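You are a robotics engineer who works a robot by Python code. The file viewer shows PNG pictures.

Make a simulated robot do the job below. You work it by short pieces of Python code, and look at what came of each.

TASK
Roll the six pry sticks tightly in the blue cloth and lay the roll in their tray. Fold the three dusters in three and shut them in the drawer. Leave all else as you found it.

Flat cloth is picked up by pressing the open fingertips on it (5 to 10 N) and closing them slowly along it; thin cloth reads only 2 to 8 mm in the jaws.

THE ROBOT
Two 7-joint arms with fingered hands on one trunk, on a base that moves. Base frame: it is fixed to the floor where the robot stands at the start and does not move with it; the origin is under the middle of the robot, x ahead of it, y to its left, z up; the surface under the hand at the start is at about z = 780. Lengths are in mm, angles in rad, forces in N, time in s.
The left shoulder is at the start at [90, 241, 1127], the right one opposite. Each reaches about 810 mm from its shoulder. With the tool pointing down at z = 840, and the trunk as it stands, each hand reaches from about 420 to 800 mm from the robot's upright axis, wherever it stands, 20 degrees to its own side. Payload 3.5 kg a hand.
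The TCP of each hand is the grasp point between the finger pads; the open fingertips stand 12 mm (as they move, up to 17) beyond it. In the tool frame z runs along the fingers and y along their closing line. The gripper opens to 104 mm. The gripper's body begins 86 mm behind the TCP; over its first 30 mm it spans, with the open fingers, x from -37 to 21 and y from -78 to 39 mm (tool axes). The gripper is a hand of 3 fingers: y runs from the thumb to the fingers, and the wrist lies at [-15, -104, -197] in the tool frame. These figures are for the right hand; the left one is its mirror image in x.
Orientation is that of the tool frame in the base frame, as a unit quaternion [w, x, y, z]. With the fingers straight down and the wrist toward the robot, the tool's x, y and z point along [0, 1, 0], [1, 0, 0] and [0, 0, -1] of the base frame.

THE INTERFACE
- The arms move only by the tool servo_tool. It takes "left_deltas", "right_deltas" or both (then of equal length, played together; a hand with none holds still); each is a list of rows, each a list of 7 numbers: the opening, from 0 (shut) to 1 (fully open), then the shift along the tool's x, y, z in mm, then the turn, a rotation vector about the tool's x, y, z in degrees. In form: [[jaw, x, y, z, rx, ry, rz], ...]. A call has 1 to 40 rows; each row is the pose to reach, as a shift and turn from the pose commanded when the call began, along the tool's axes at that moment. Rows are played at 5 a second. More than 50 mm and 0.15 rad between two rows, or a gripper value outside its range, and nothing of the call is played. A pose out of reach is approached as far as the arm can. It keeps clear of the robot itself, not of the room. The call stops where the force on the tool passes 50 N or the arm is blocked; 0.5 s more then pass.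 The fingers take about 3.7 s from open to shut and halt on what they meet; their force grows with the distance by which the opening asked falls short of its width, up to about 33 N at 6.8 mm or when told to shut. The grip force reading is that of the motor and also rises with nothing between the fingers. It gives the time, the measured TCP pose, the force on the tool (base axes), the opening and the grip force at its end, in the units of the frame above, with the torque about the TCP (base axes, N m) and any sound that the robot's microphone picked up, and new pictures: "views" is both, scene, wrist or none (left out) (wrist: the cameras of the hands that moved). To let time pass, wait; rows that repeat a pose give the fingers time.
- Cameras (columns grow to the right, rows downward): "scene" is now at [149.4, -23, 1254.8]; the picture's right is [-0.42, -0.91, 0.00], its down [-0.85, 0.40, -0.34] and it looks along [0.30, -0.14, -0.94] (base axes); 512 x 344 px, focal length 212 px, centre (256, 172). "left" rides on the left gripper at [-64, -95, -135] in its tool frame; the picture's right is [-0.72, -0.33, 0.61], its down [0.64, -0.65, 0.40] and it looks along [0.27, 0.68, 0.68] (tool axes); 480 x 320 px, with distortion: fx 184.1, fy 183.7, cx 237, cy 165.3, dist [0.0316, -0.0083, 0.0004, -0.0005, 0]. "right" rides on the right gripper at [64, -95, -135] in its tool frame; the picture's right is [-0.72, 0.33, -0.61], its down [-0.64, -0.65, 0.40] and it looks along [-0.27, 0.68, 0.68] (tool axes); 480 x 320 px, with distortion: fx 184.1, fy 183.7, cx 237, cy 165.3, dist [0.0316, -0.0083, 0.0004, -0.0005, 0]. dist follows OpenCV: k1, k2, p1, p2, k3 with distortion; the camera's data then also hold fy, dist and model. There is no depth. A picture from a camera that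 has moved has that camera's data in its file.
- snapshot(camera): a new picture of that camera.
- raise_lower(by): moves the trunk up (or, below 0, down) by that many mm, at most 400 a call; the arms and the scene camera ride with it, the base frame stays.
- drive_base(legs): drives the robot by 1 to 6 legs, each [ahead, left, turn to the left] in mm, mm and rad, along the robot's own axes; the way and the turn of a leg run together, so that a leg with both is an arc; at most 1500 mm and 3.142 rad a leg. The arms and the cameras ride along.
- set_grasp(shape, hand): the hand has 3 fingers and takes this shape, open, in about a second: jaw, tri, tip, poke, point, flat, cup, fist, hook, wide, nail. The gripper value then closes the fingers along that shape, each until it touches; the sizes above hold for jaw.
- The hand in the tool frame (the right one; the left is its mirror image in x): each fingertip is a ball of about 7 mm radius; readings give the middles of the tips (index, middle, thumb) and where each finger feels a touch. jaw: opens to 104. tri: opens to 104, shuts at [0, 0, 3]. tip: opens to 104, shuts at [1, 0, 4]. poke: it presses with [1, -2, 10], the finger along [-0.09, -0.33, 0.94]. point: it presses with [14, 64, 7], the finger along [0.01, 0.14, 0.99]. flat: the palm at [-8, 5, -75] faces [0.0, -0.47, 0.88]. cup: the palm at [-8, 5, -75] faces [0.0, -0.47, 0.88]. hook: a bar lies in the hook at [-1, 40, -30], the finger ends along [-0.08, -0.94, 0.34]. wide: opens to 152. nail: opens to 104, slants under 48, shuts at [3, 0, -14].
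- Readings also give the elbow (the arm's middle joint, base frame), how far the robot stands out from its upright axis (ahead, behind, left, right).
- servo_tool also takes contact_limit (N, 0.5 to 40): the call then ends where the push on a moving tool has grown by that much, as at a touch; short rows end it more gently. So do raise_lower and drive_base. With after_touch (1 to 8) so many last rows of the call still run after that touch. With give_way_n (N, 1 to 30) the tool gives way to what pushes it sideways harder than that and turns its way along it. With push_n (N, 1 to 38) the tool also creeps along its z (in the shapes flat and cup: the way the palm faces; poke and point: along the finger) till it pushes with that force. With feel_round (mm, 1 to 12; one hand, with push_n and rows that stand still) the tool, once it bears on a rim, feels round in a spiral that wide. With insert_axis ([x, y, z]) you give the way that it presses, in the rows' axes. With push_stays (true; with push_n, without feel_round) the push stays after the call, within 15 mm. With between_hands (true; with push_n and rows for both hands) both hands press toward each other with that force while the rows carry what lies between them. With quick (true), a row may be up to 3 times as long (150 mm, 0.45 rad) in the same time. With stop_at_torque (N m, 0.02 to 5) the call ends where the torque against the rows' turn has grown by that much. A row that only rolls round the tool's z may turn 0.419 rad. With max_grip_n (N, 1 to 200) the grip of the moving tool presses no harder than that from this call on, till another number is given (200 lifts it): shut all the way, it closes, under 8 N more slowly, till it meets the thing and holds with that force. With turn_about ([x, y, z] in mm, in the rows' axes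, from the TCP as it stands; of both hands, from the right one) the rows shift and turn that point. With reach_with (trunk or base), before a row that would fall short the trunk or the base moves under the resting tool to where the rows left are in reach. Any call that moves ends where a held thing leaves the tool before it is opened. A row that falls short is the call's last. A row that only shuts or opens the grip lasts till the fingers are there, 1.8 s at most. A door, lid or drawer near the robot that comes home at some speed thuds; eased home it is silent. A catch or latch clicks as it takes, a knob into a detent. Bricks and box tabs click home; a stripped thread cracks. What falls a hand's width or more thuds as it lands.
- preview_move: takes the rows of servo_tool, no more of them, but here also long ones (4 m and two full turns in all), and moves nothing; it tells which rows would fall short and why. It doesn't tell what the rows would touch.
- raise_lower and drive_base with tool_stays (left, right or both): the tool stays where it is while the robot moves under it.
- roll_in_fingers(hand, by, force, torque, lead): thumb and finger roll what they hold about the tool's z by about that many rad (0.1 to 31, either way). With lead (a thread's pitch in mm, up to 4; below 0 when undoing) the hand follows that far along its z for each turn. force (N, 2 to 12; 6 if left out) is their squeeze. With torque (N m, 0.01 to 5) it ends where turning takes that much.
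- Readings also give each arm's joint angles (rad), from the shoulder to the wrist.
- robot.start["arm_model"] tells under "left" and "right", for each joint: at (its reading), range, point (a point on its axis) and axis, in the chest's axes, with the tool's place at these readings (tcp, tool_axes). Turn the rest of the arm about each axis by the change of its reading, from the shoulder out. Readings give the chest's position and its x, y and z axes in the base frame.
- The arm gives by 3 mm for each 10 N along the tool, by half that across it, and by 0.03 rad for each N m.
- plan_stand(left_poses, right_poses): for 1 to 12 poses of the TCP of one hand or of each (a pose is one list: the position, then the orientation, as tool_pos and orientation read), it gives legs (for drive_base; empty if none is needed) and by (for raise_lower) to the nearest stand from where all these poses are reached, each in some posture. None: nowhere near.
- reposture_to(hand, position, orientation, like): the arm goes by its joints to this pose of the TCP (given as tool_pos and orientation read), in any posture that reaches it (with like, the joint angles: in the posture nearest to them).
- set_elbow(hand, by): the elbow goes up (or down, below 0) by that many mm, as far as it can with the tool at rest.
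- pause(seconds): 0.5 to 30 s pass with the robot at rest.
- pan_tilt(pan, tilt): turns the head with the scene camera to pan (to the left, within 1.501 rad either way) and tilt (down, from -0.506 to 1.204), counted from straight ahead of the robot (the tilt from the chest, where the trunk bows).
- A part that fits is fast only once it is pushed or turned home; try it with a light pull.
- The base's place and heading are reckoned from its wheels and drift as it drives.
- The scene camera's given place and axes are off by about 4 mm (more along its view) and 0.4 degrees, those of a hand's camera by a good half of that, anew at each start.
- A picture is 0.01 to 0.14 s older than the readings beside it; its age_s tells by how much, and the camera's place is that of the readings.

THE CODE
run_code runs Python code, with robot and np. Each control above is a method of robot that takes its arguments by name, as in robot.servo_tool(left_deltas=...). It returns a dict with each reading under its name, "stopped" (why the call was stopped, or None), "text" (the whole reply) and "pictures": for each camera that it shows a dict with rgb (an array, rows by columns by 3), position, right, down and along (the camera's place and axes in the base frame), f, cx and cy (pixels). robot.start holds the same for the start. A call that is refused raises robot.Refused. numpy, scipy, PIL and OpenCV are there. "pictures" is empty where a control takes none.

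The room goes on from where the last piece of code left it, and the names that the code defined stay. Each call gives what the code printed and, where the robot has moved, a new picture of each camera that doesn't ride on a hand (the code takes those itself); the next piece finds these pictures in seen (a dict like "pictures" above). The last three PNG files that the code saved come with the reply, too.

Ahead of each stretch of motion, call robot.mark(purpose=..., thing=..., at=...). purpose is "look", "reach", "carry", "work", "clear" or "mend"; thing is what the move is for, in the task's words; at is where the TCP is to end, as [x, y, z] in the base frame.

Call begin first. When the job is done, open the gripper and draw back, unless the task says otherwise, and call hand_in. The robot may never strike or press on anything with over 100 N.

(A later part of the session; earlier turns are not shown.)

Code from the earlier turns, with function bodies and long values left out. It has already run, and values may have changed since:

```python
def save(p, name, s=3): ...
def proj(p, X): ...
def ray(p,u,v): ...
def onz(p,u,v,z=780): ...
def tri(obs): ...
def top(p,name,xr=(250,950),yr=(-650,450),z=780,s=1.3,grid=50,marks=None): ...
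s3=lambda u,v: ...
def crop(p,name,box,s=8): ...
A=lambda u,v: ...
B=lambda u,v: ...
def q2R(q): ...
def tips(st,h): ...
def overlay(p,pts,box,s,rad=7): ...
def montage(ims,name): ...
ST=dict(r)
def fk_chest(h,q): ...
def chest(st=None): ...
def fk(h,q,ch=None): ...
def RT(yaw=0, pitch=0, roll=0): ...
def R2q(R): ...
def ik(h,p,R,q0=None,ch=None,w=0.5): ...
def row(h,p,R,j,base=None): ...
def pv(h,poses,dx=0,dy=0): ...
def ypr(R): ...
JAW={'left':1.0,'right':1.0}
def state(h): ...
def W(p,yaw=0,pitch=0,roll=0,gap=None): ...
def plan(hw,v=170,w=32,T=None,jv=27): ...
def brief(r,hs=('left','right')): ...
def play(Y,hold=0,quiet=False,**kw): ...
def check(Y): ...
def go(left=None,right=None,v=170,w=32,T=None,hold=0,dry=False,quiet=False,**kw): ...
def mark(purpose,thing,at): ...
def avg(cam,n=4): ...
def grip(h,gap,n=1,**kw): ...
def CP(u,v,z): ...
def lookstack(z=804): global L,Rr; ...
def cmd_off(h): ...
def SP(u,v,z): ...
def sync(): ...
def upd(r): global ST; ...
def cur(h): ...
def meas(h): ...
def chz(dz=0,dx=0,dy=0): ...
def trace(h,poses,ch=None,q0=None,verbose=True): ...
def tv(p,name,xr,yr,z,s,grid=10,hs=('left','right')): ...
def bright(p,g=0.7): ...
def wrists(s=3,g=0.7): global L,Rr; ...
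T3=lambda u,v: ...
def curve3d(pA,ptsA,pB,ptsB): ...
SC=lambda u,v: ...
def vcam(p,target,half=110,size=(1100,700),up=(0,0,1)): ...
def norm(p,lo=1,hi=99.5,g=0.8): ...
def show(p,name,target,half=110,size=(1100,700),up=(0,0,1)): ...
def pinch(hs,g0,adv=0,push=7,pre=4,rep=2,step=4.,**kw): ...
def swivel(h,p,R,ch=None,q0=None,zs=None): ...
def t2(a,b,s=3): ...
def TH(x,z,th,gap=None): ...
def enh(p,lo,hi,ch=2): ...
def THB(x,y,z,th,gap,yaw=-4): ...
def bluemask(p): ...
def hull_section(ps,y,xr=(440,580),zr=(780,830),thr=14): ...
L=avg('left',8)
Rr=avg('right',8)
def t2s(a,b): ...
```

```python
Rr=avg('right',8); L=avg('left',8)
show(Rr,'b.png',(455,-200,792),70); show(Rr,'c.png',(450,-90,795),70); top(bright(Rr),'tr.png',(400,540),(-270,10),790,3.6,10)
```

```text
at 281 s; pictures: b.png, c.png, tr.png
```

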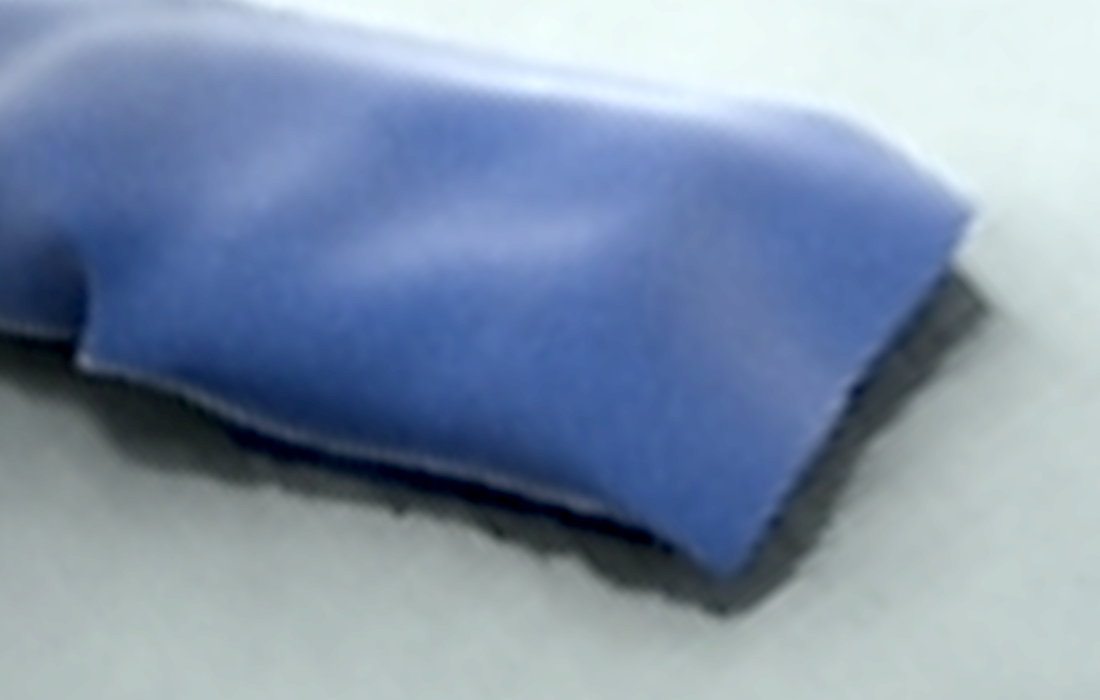

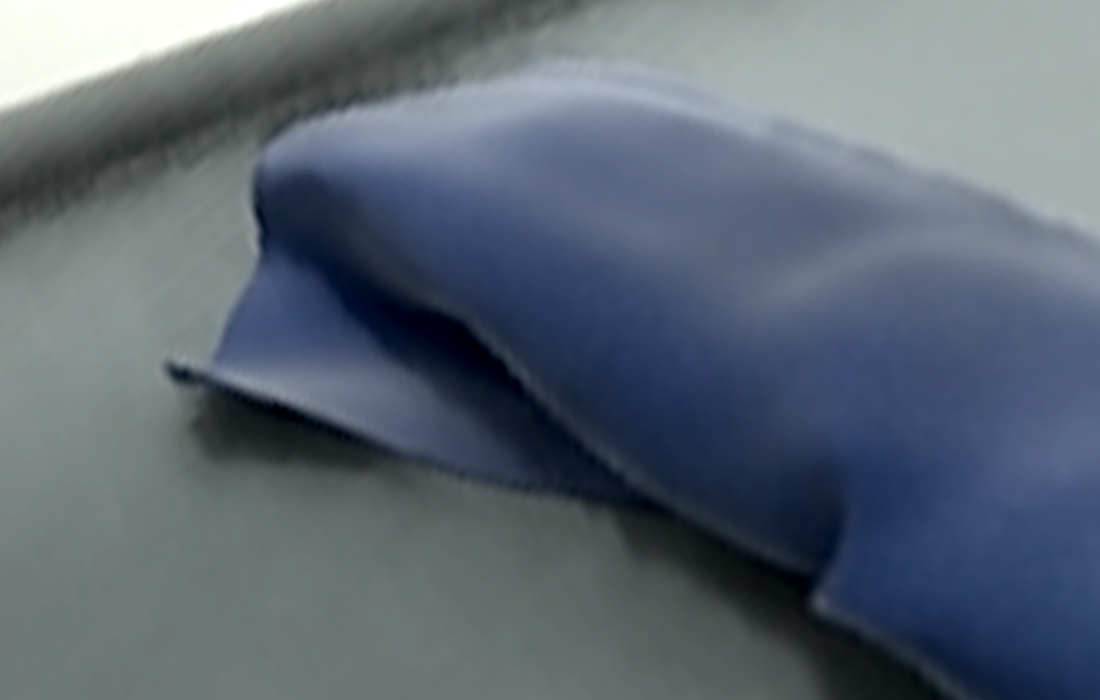

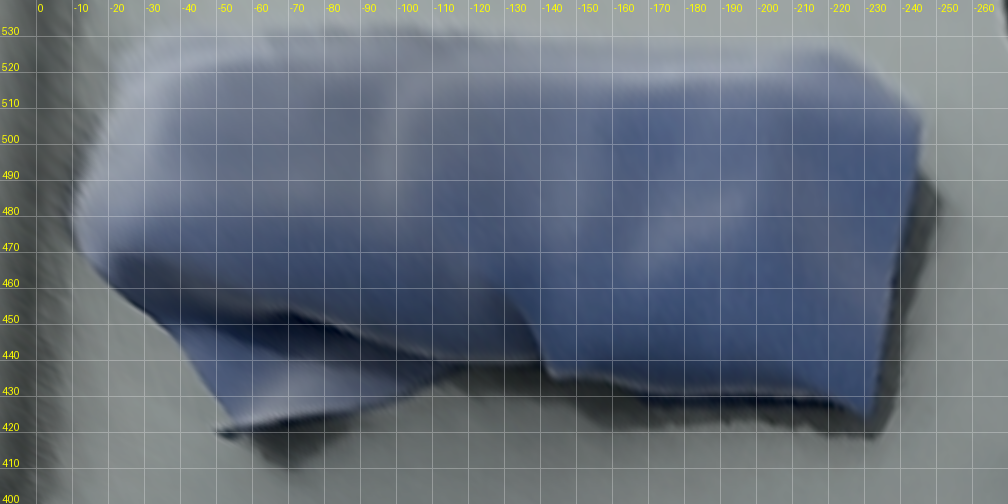

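```python
wl=[W((445,-75,850),-50,2,0,46),W((427,-61,822),-88,1,0,42),W((426,-61,797),-90,1,0,42)]
trace('left',wl)
mark('mend','blue cloth: pinch its outer corner to open the roll',[426,-61,792])
r=go(left=wl,w=42)
print(tips(ST,'left').round(1))
wrists(); save(bright(L),'a.png',3); show(Rr,'b.png',(440,-70,795),70)
```

```text
l [445 -75 850 -50   2   0] err 0.0 margin 0.66 j2 elb [ 344.  291. 1102.] q4 1.72 q6 -0.89
   l [427 -61 822 -88   1   0] err 0.0 margin 0.69 j2 elb [ 331.  299. 1075.] q4 1.51 q6 -0.78
   l [426 -61 797 -90   1   0] err 0.0 margin 0.67 j2 elb [ 326.  292. 1062.] q4 1.44 q6 -0.75
t 284.3 stopped: None
  left [425.6, -61.1, 797.2] [-89.8   0.9  -0.3] F [-0.5, -0.3, 0.2] gap 42.3 grip 0.1 elb [346.0, 284.0, 1106.0]
  + left joints allow a turn about the tool's z of [1.222, 0.0]
[[419.5 -89.4 793.6]
 [435.9 -89.  793.8]
 [425.7 -30.6 793.6]]
at 284 s; pictures: scene, a.png, b.png
```

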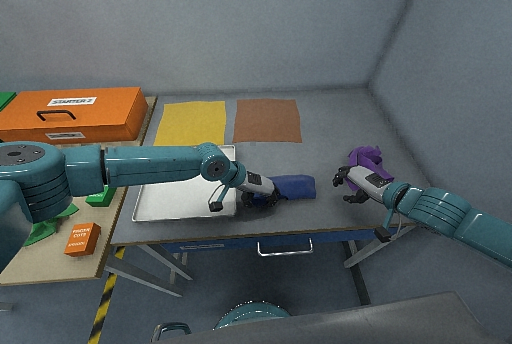

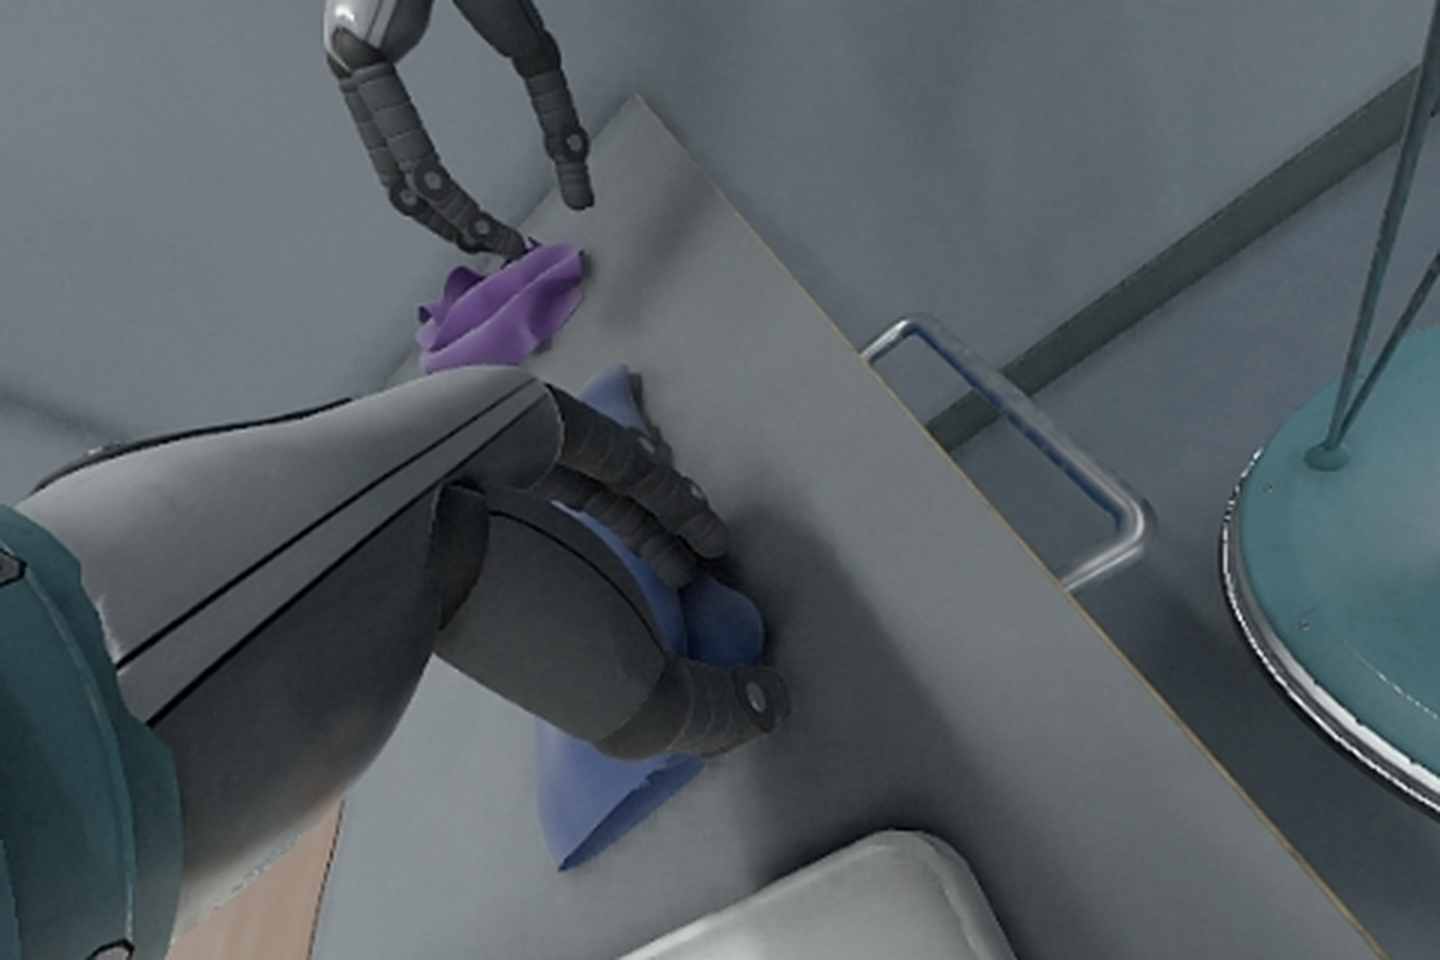

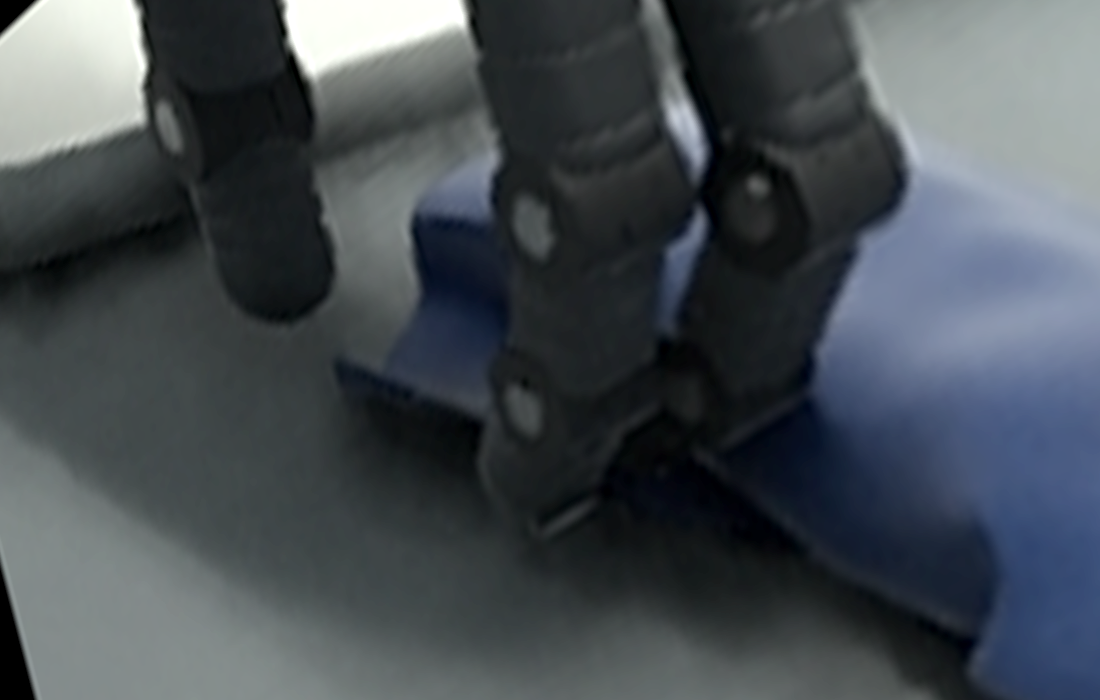

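```python
r=go(left=[W((430,-60,795),-90,1,0,42)],T=[0.4])
r=pinch(['left'],42,rep=1,step=3.4,push=6,pre=2)
r=go(left=[W((426,-57,808),-90,1,0,0),W((416,-48,826),-90,1,0,0)],T=[0.5,0.6])
wrists(); save(bright(L),'a.png',3); show(Rr,'b.png',(440,-110,800),130)
```

```text
t 285.2 stopped: None
  left [429.9, -60.2, 794.9] [-90.3   1.    0.2] F [-0.9, -0.2, 0.4] gap 42.3 grip 0.0 elb [345.0, 283.0, 1104.0]
  + left joints allow a turn about the tool's z of [1.047, 0.0]
t 290.0 stopped: None
  left [430.6, -61.4, 789.9] [-90.3   1.1   0.3] F [0.0, -1.2, 6.5] gap 5.4 grip 32.6 elb [344.0, 282.0, 1099.0]
  + left_mean force [-0.66, -0.65, 5.22]
  + left_touch [[-9.7, 5.3, 9.3], None, None]
  + right_mean force [1.04, -0.38, 0.47]
  + left joints allow a turn about the tool's z of [1.047, 0.0]
t 291.6 stopped: None
  left [415.7, -48.5, 826.8] [-89.8   0.6  -0.1] F [-0.2, -0.7, -0.5] gap 3.3 grip 32.7 elb [348.0, 305.0, 1126.0]
  + left joints allow a turn about the tool's z of [1.571, 0.0]
at 292 s; pictures: scene, a.png, b.png
```

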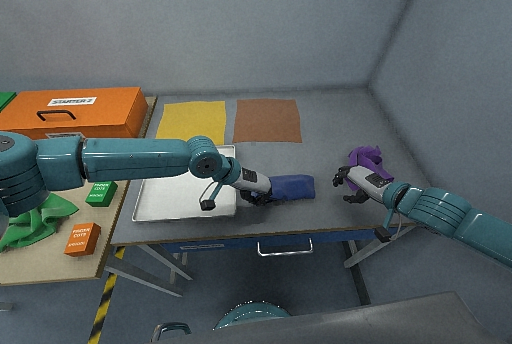

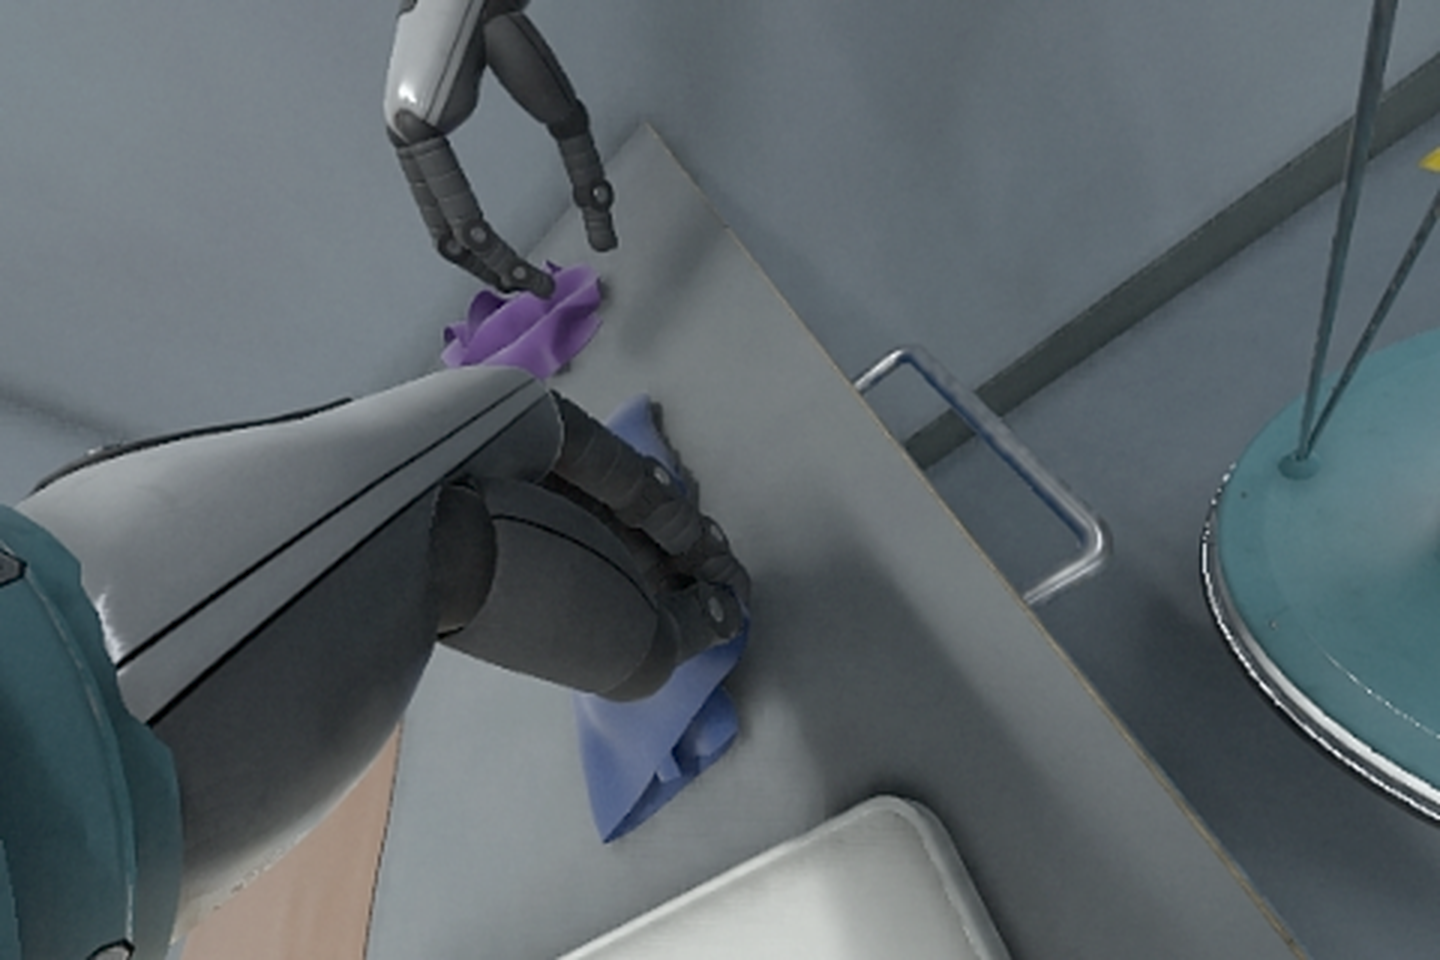

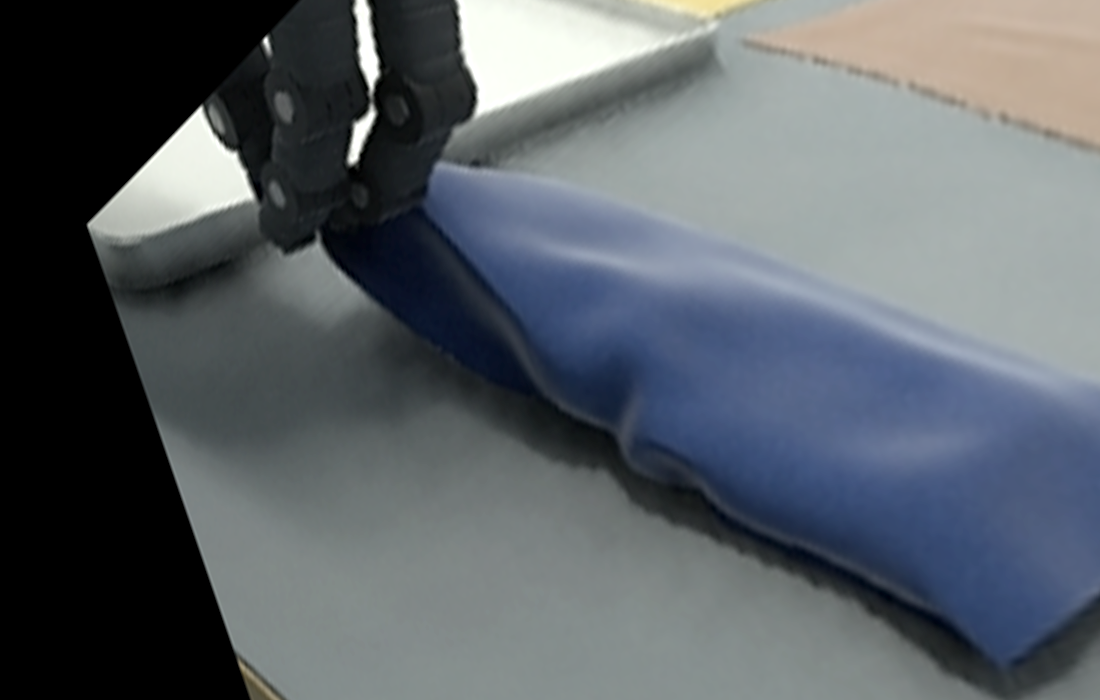

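```python
mark('mend','blue cloth: open the outer flap',[430,-55,880])
r=go(left=[W((416,-52,850),-90,1,0),W((428,-55,880),-90,1,0)],T=[0.7,0.8])
wrists(); save(bright(L),'a.png',3); show(Rr,'b.png',(450,-120,810),140)
```

```text
t 293.6 stopped: None
  left [428.4, -54.7, 880.1] [-89.8   1.1  -0.2] F [-0.4, -0.4, -0.7] gap 3.3 grip 33.2 elb [355.0, 307.0, 1154.0]
  + left joints allow a turn about the tool's z of [1.745, 0.0]
at 294 s; pictures: scene, a.png, b.png
```

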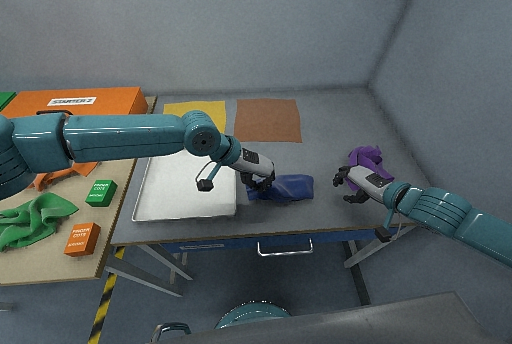

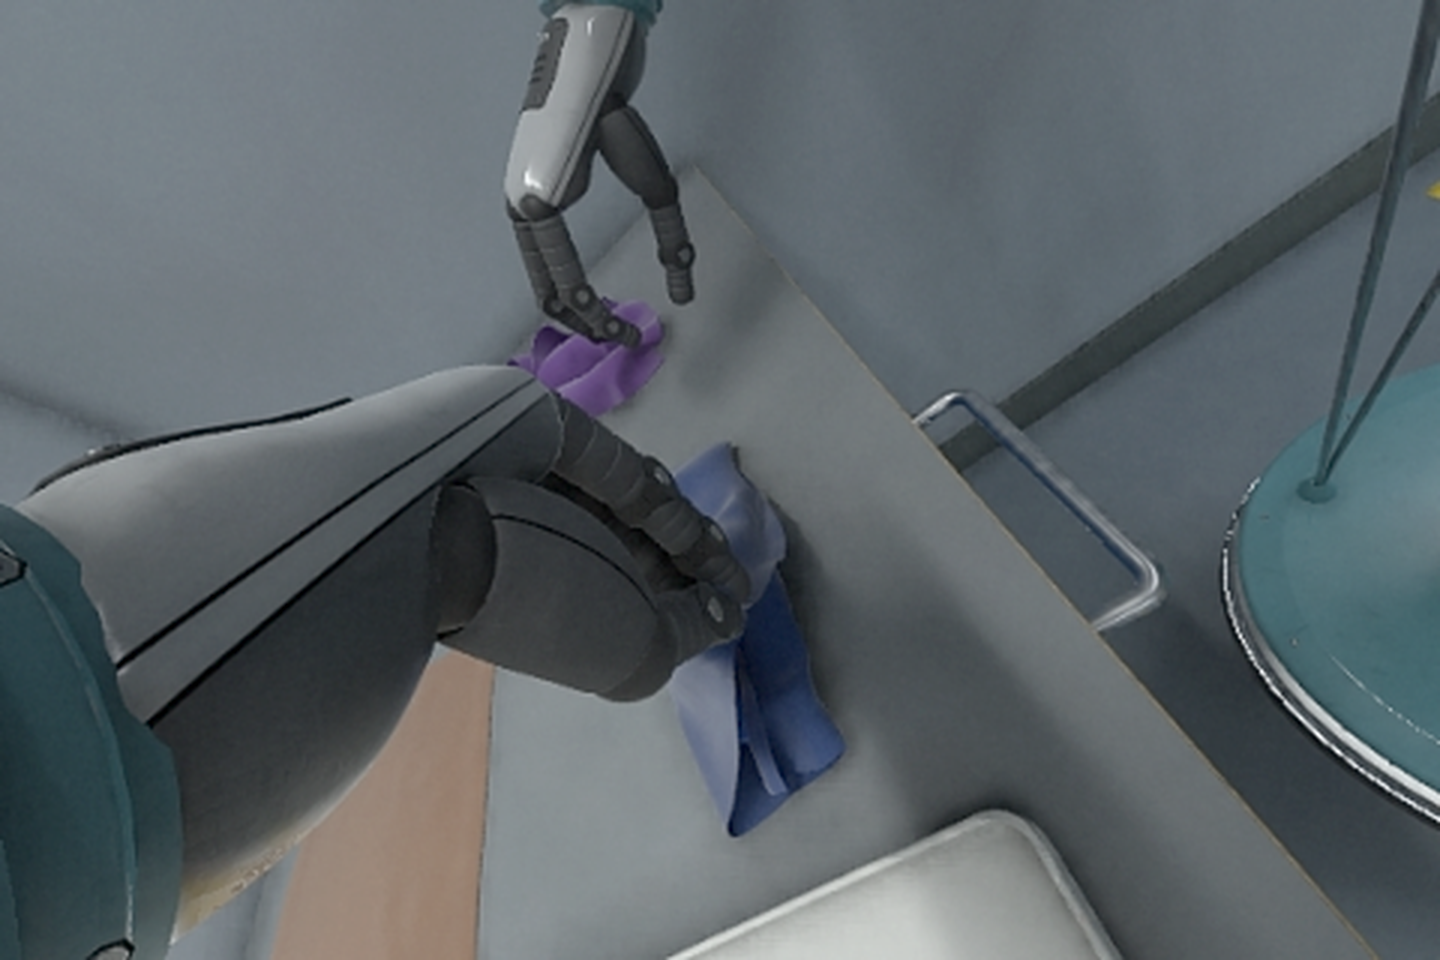

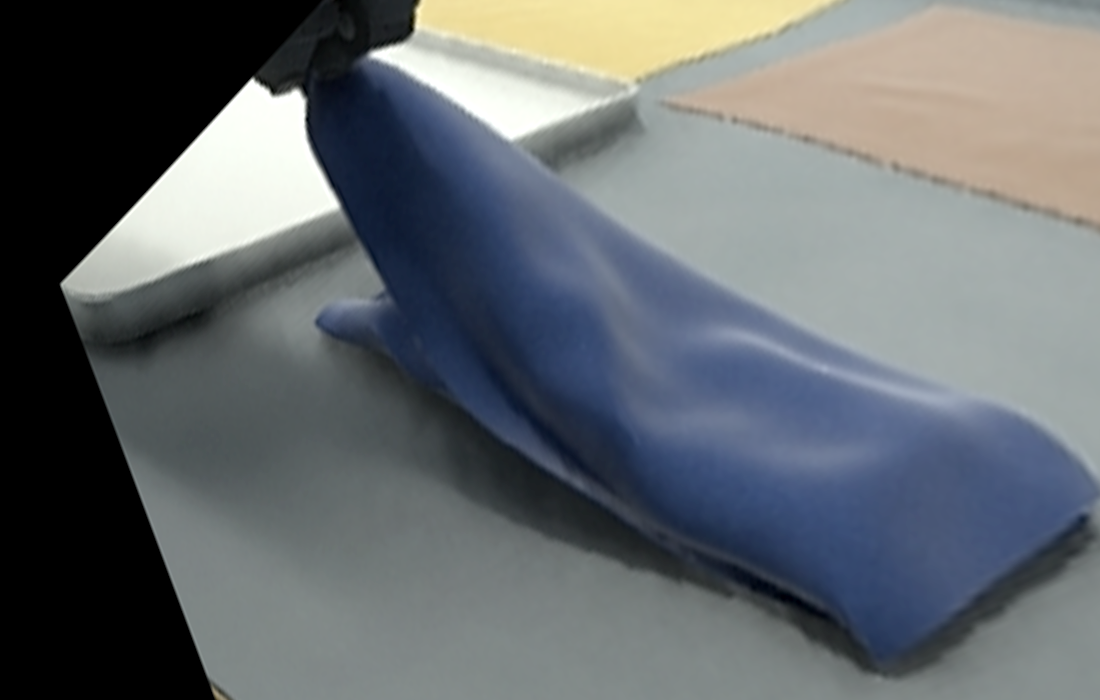

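```python
wl=[W((480,-50,900),-75,5,0),W((560,-42,890),-55,12,0),W((615,-40,858),-40,20,0)]
trace('left',wl+[W((665,-40,800),-30,25,0)])
r=go(left=wl,v=90)
wrists(); save(bright(L),'a.png',3); show(Rr,'b.png',(510,-120,810),160)
```

```text
l [480 -50 900 -75   5   0] err 0.0 margin 0.75 j2 elb [ 354.  318. 1161.] q4 1.58 q6 -0.58
   l [560 -42 890 -55  12   0] err 0.0 margin 0.75 j2 elb [ 347.  315. 1127.] q4 1.43 q6 -0.52
   l [615 -40 858 -40  20   0] err 0.0 margin 0.66 j2 elb [ 325.  291. 1062.] q4 1.25 q6 -0.50
   l [665 -40 800 -30  25   0] err 0.0 margin 0.42 j2 elb [ 306.  220. 1025.] q4 0.77 q6 -0.29
t 296.7 stopped: None
  left [614.9, -41.3, 858.6] [-40.5  20.3   0.2] F [-0.5, -0.1, 0.2] gap 2.7 grip 32.8 elb [332.0, 293.0, 1076.0]
  + left joints allow a turn about the tool's z of [0.175, -1.92]
at 297 s; pictures: scene, a.png, b.png
```

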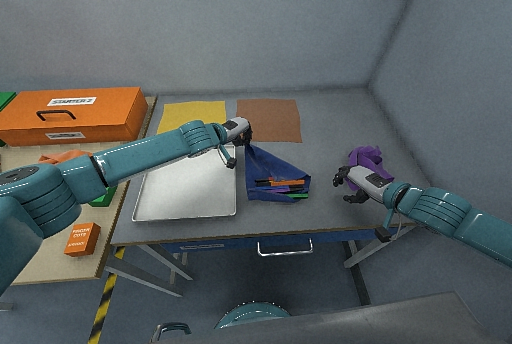

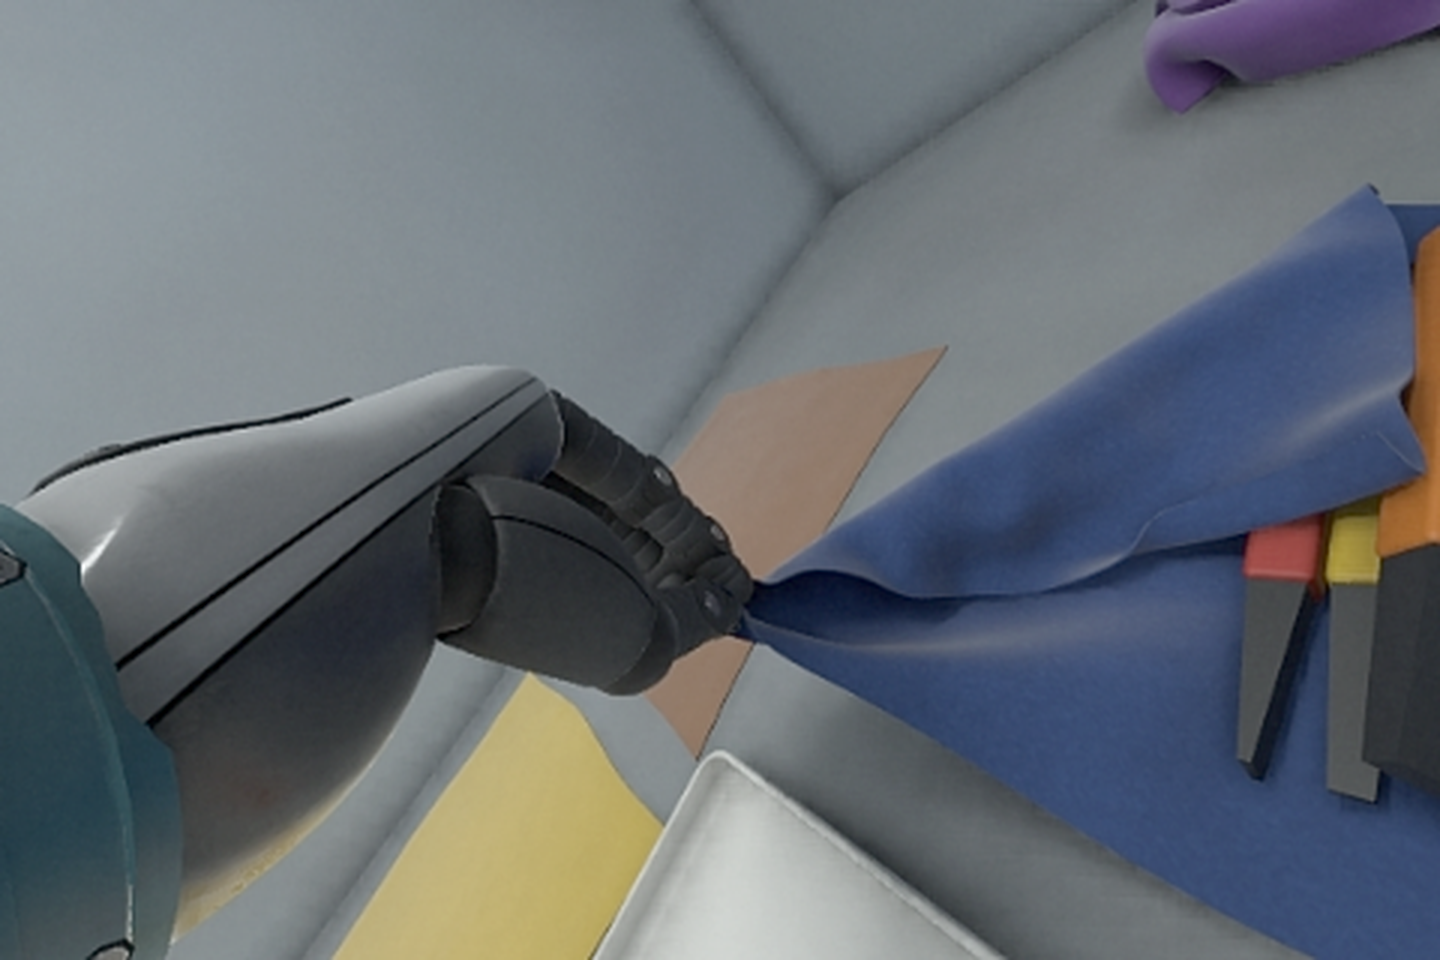

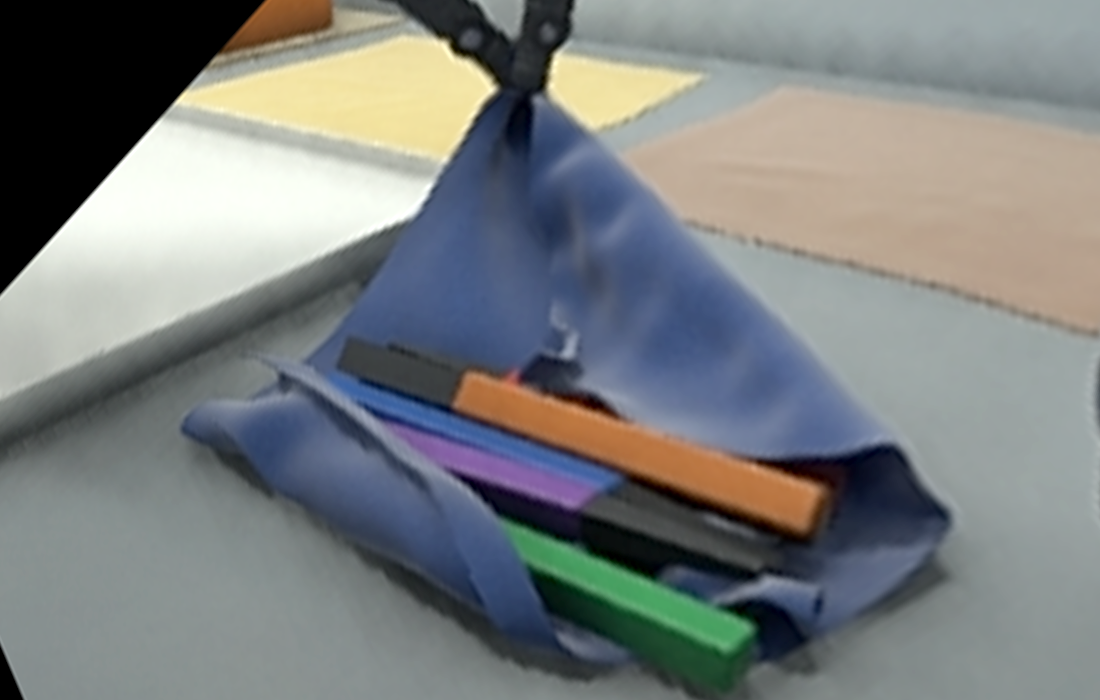

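```python
S=avg('scene',8); Rr=avg('right',8); L=avg('left',8)
top(bright(S),'ts.png',(400,640),(-280,10),793,3.6,10); top(bright(Rr),'tr.png',(400,640),(-280,10),793,3.6,10); top(bright(L),'tl.png',(400,640),(-280,10),793,3.6,10)
```

```text
at 297 s; pictures: ts.png, tr.png, tl.png
```

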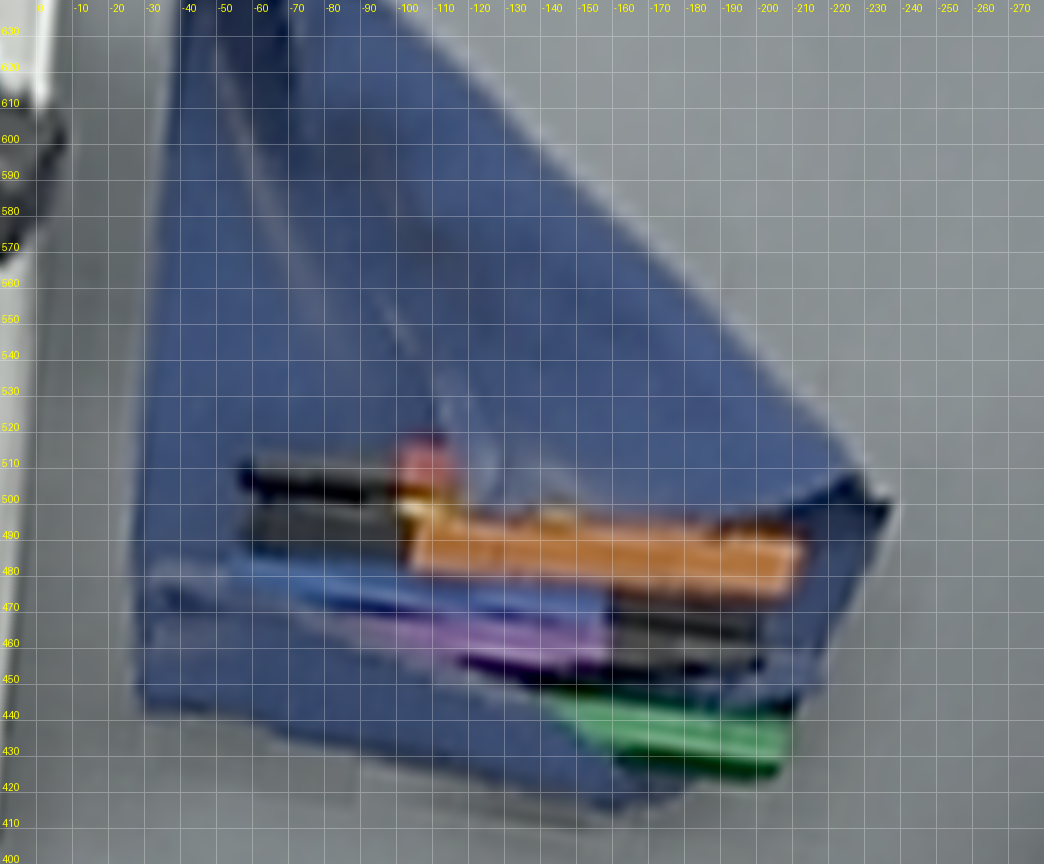

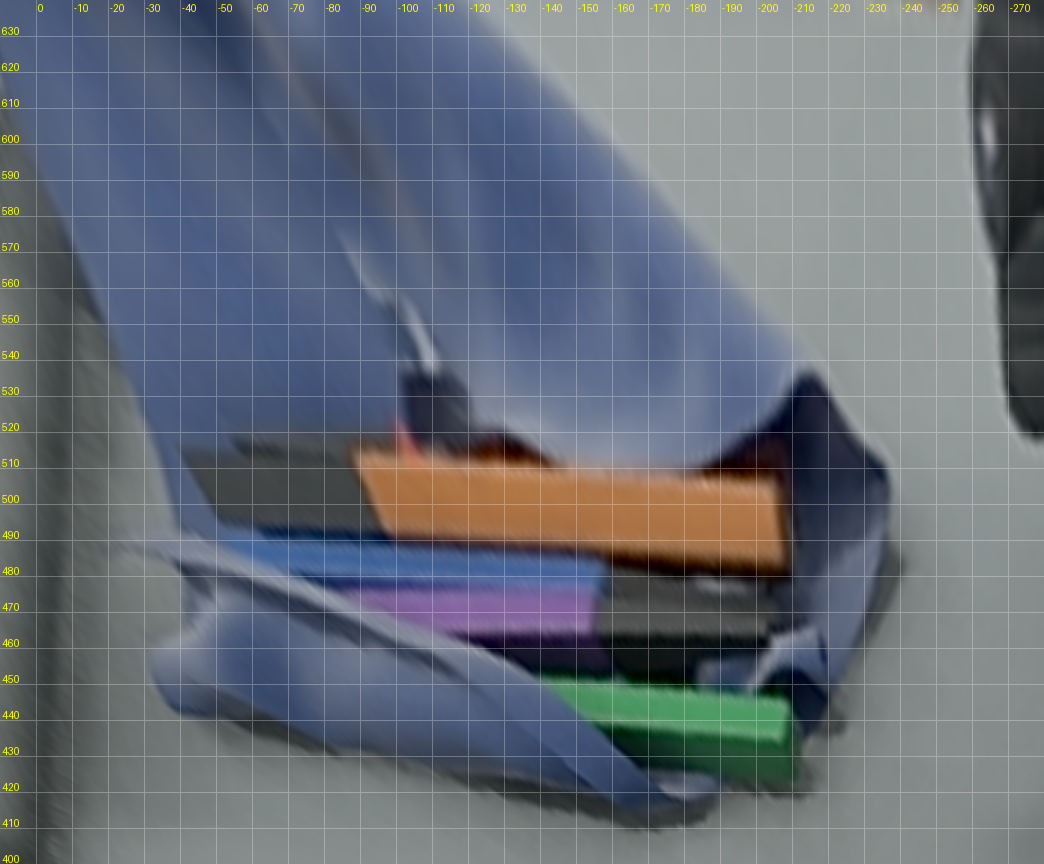

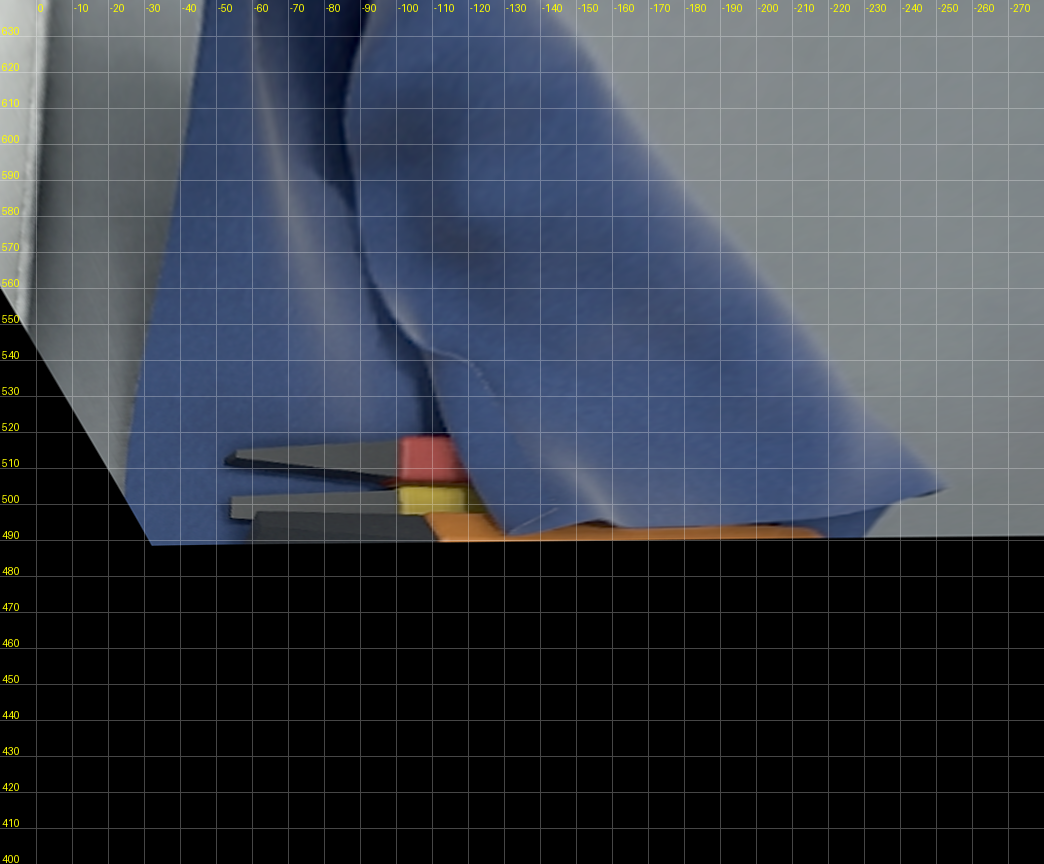

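```python
save(bright(L),'a.png',3); crop(bright(Rr),'b.png',(60,30,230,200),6); crop(bright(S),'s.png',(235,130,325,210),11)
```

```text
at 297 s; pictures: a.png, b.png, s.png
```

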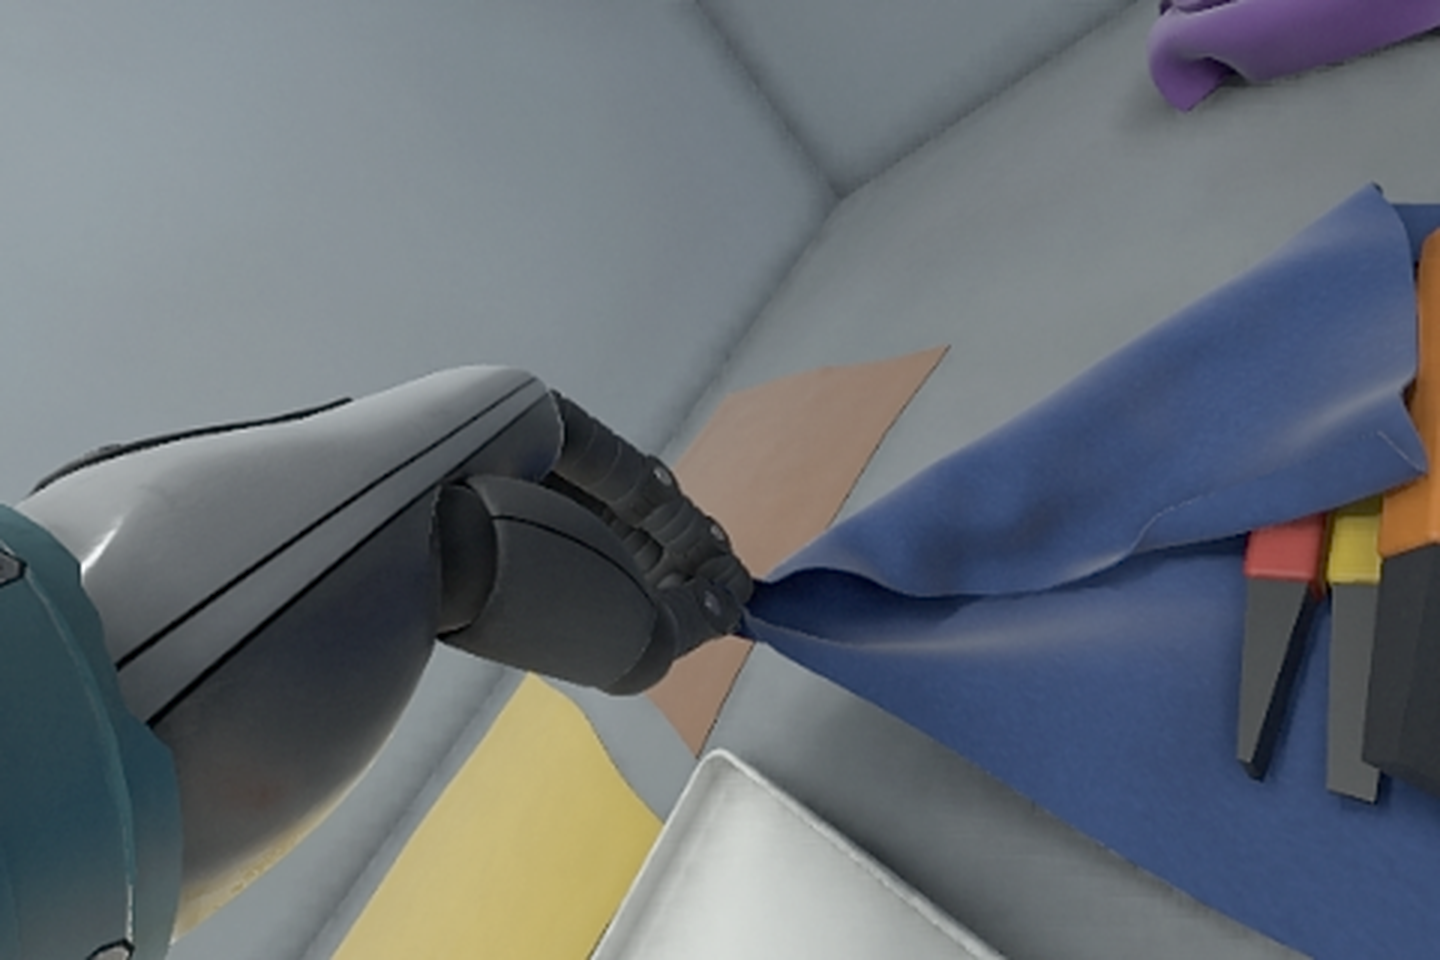

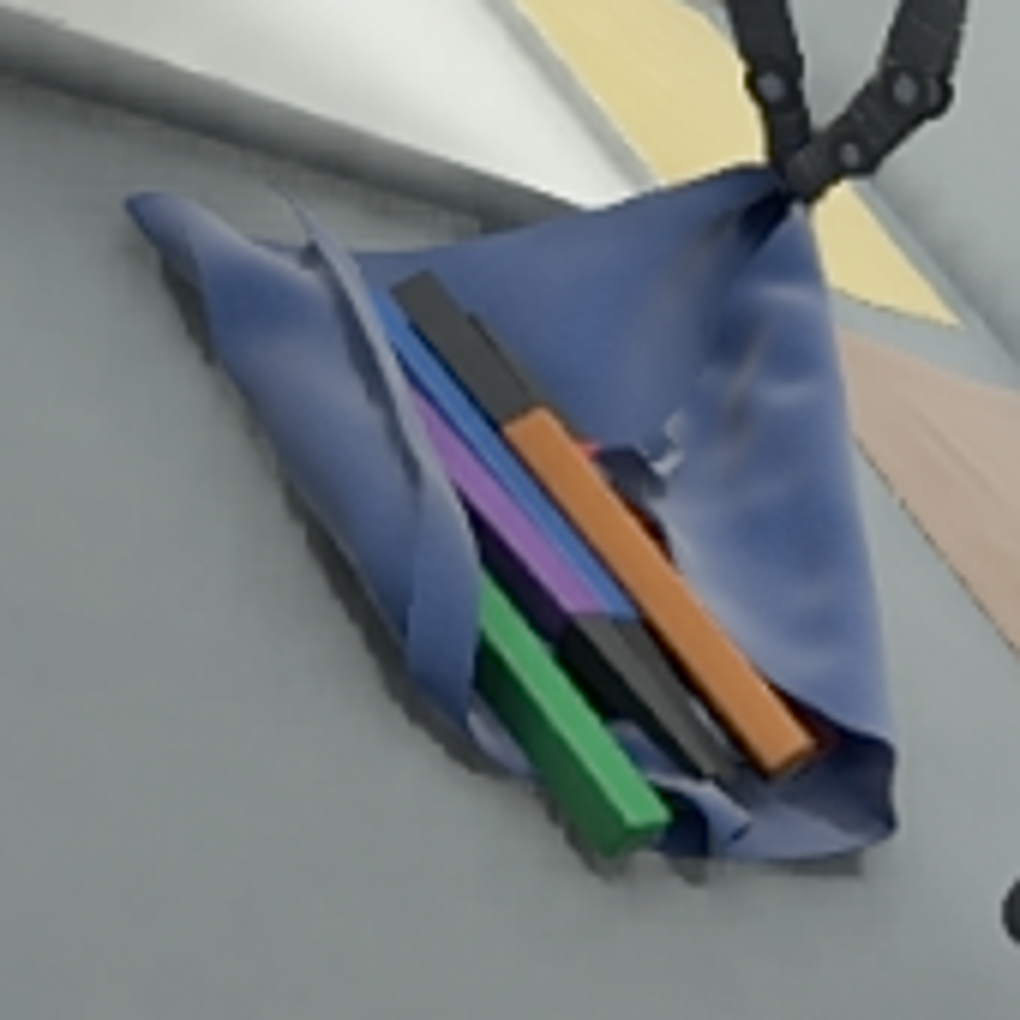

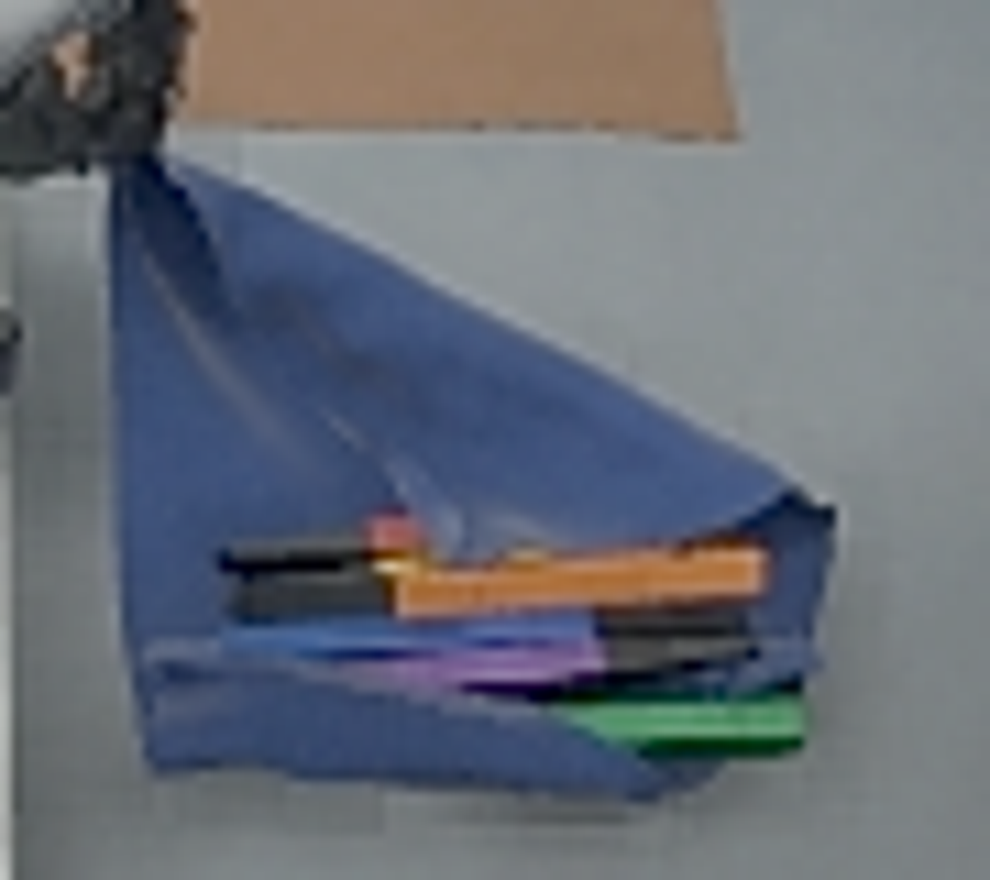

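```python
mark('mend','blue cloth: reach its other outer corner',[510,-127,806])
r=upd(robot.set_elbow(hand='right',by=-90)); brief(r,['right']); print(r['stands out'])
wr=[W((450,-235,865),45,10,0,36),W((500,-150,850),80,3,0,36),W((510,-128,822),86,1,0,36)]
trace('right',wr+[W((560,-190,860),65,10),W((645,-243,797),35,20)])
go(right=wr,dry=True)
```

```text
t 298.2 stopped: None
  right [404.8, -285.1, 854.8] [17.8 18.1  0.1] F [1.1, 0.0, 0.1] gap 27.0 grip 0.1 elb [-13.0, -417.1, 974.0]
[660.0, 240.0, 360.0, 490.0]
   r [ 450 -235  865   45   10    0] err 0.0 margin 0.49 j4 elb [ 106. -431.  976.] q4 2.02 q6 -1.12
   r [ 500 -150  850   80    3    0] err 0.0 margin 0.55 j6 elb [ 236. -355.  986.] q4 1.51 q6 -1.46
   r [ 510 -128  822   86    1    0] err 0.0 margin 0.56 j6 elb [ 255. -329.  990.] q4 1.33 q6 -1.45
   r [ 560 -190  860   65   10    0] err 0.0 margin 0.69 j6 elb [ 242. -358.  993.] q4 1.35 q6 -1.32
   r [ 645 -243  797   35   20    0] err 0.0 margin 0.73 j2 elb [ 241. -333.  980.] q4 1.01 q6 -0.81
13 rows every row is in reach
right fingertips at the last pose, as now bent (base frame): [[506.0, -106.0, 819.0], [523.0, -107.0, 819.0], [509.0, -151.0, 819.0]]
at 298 s; pictures: scene
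```

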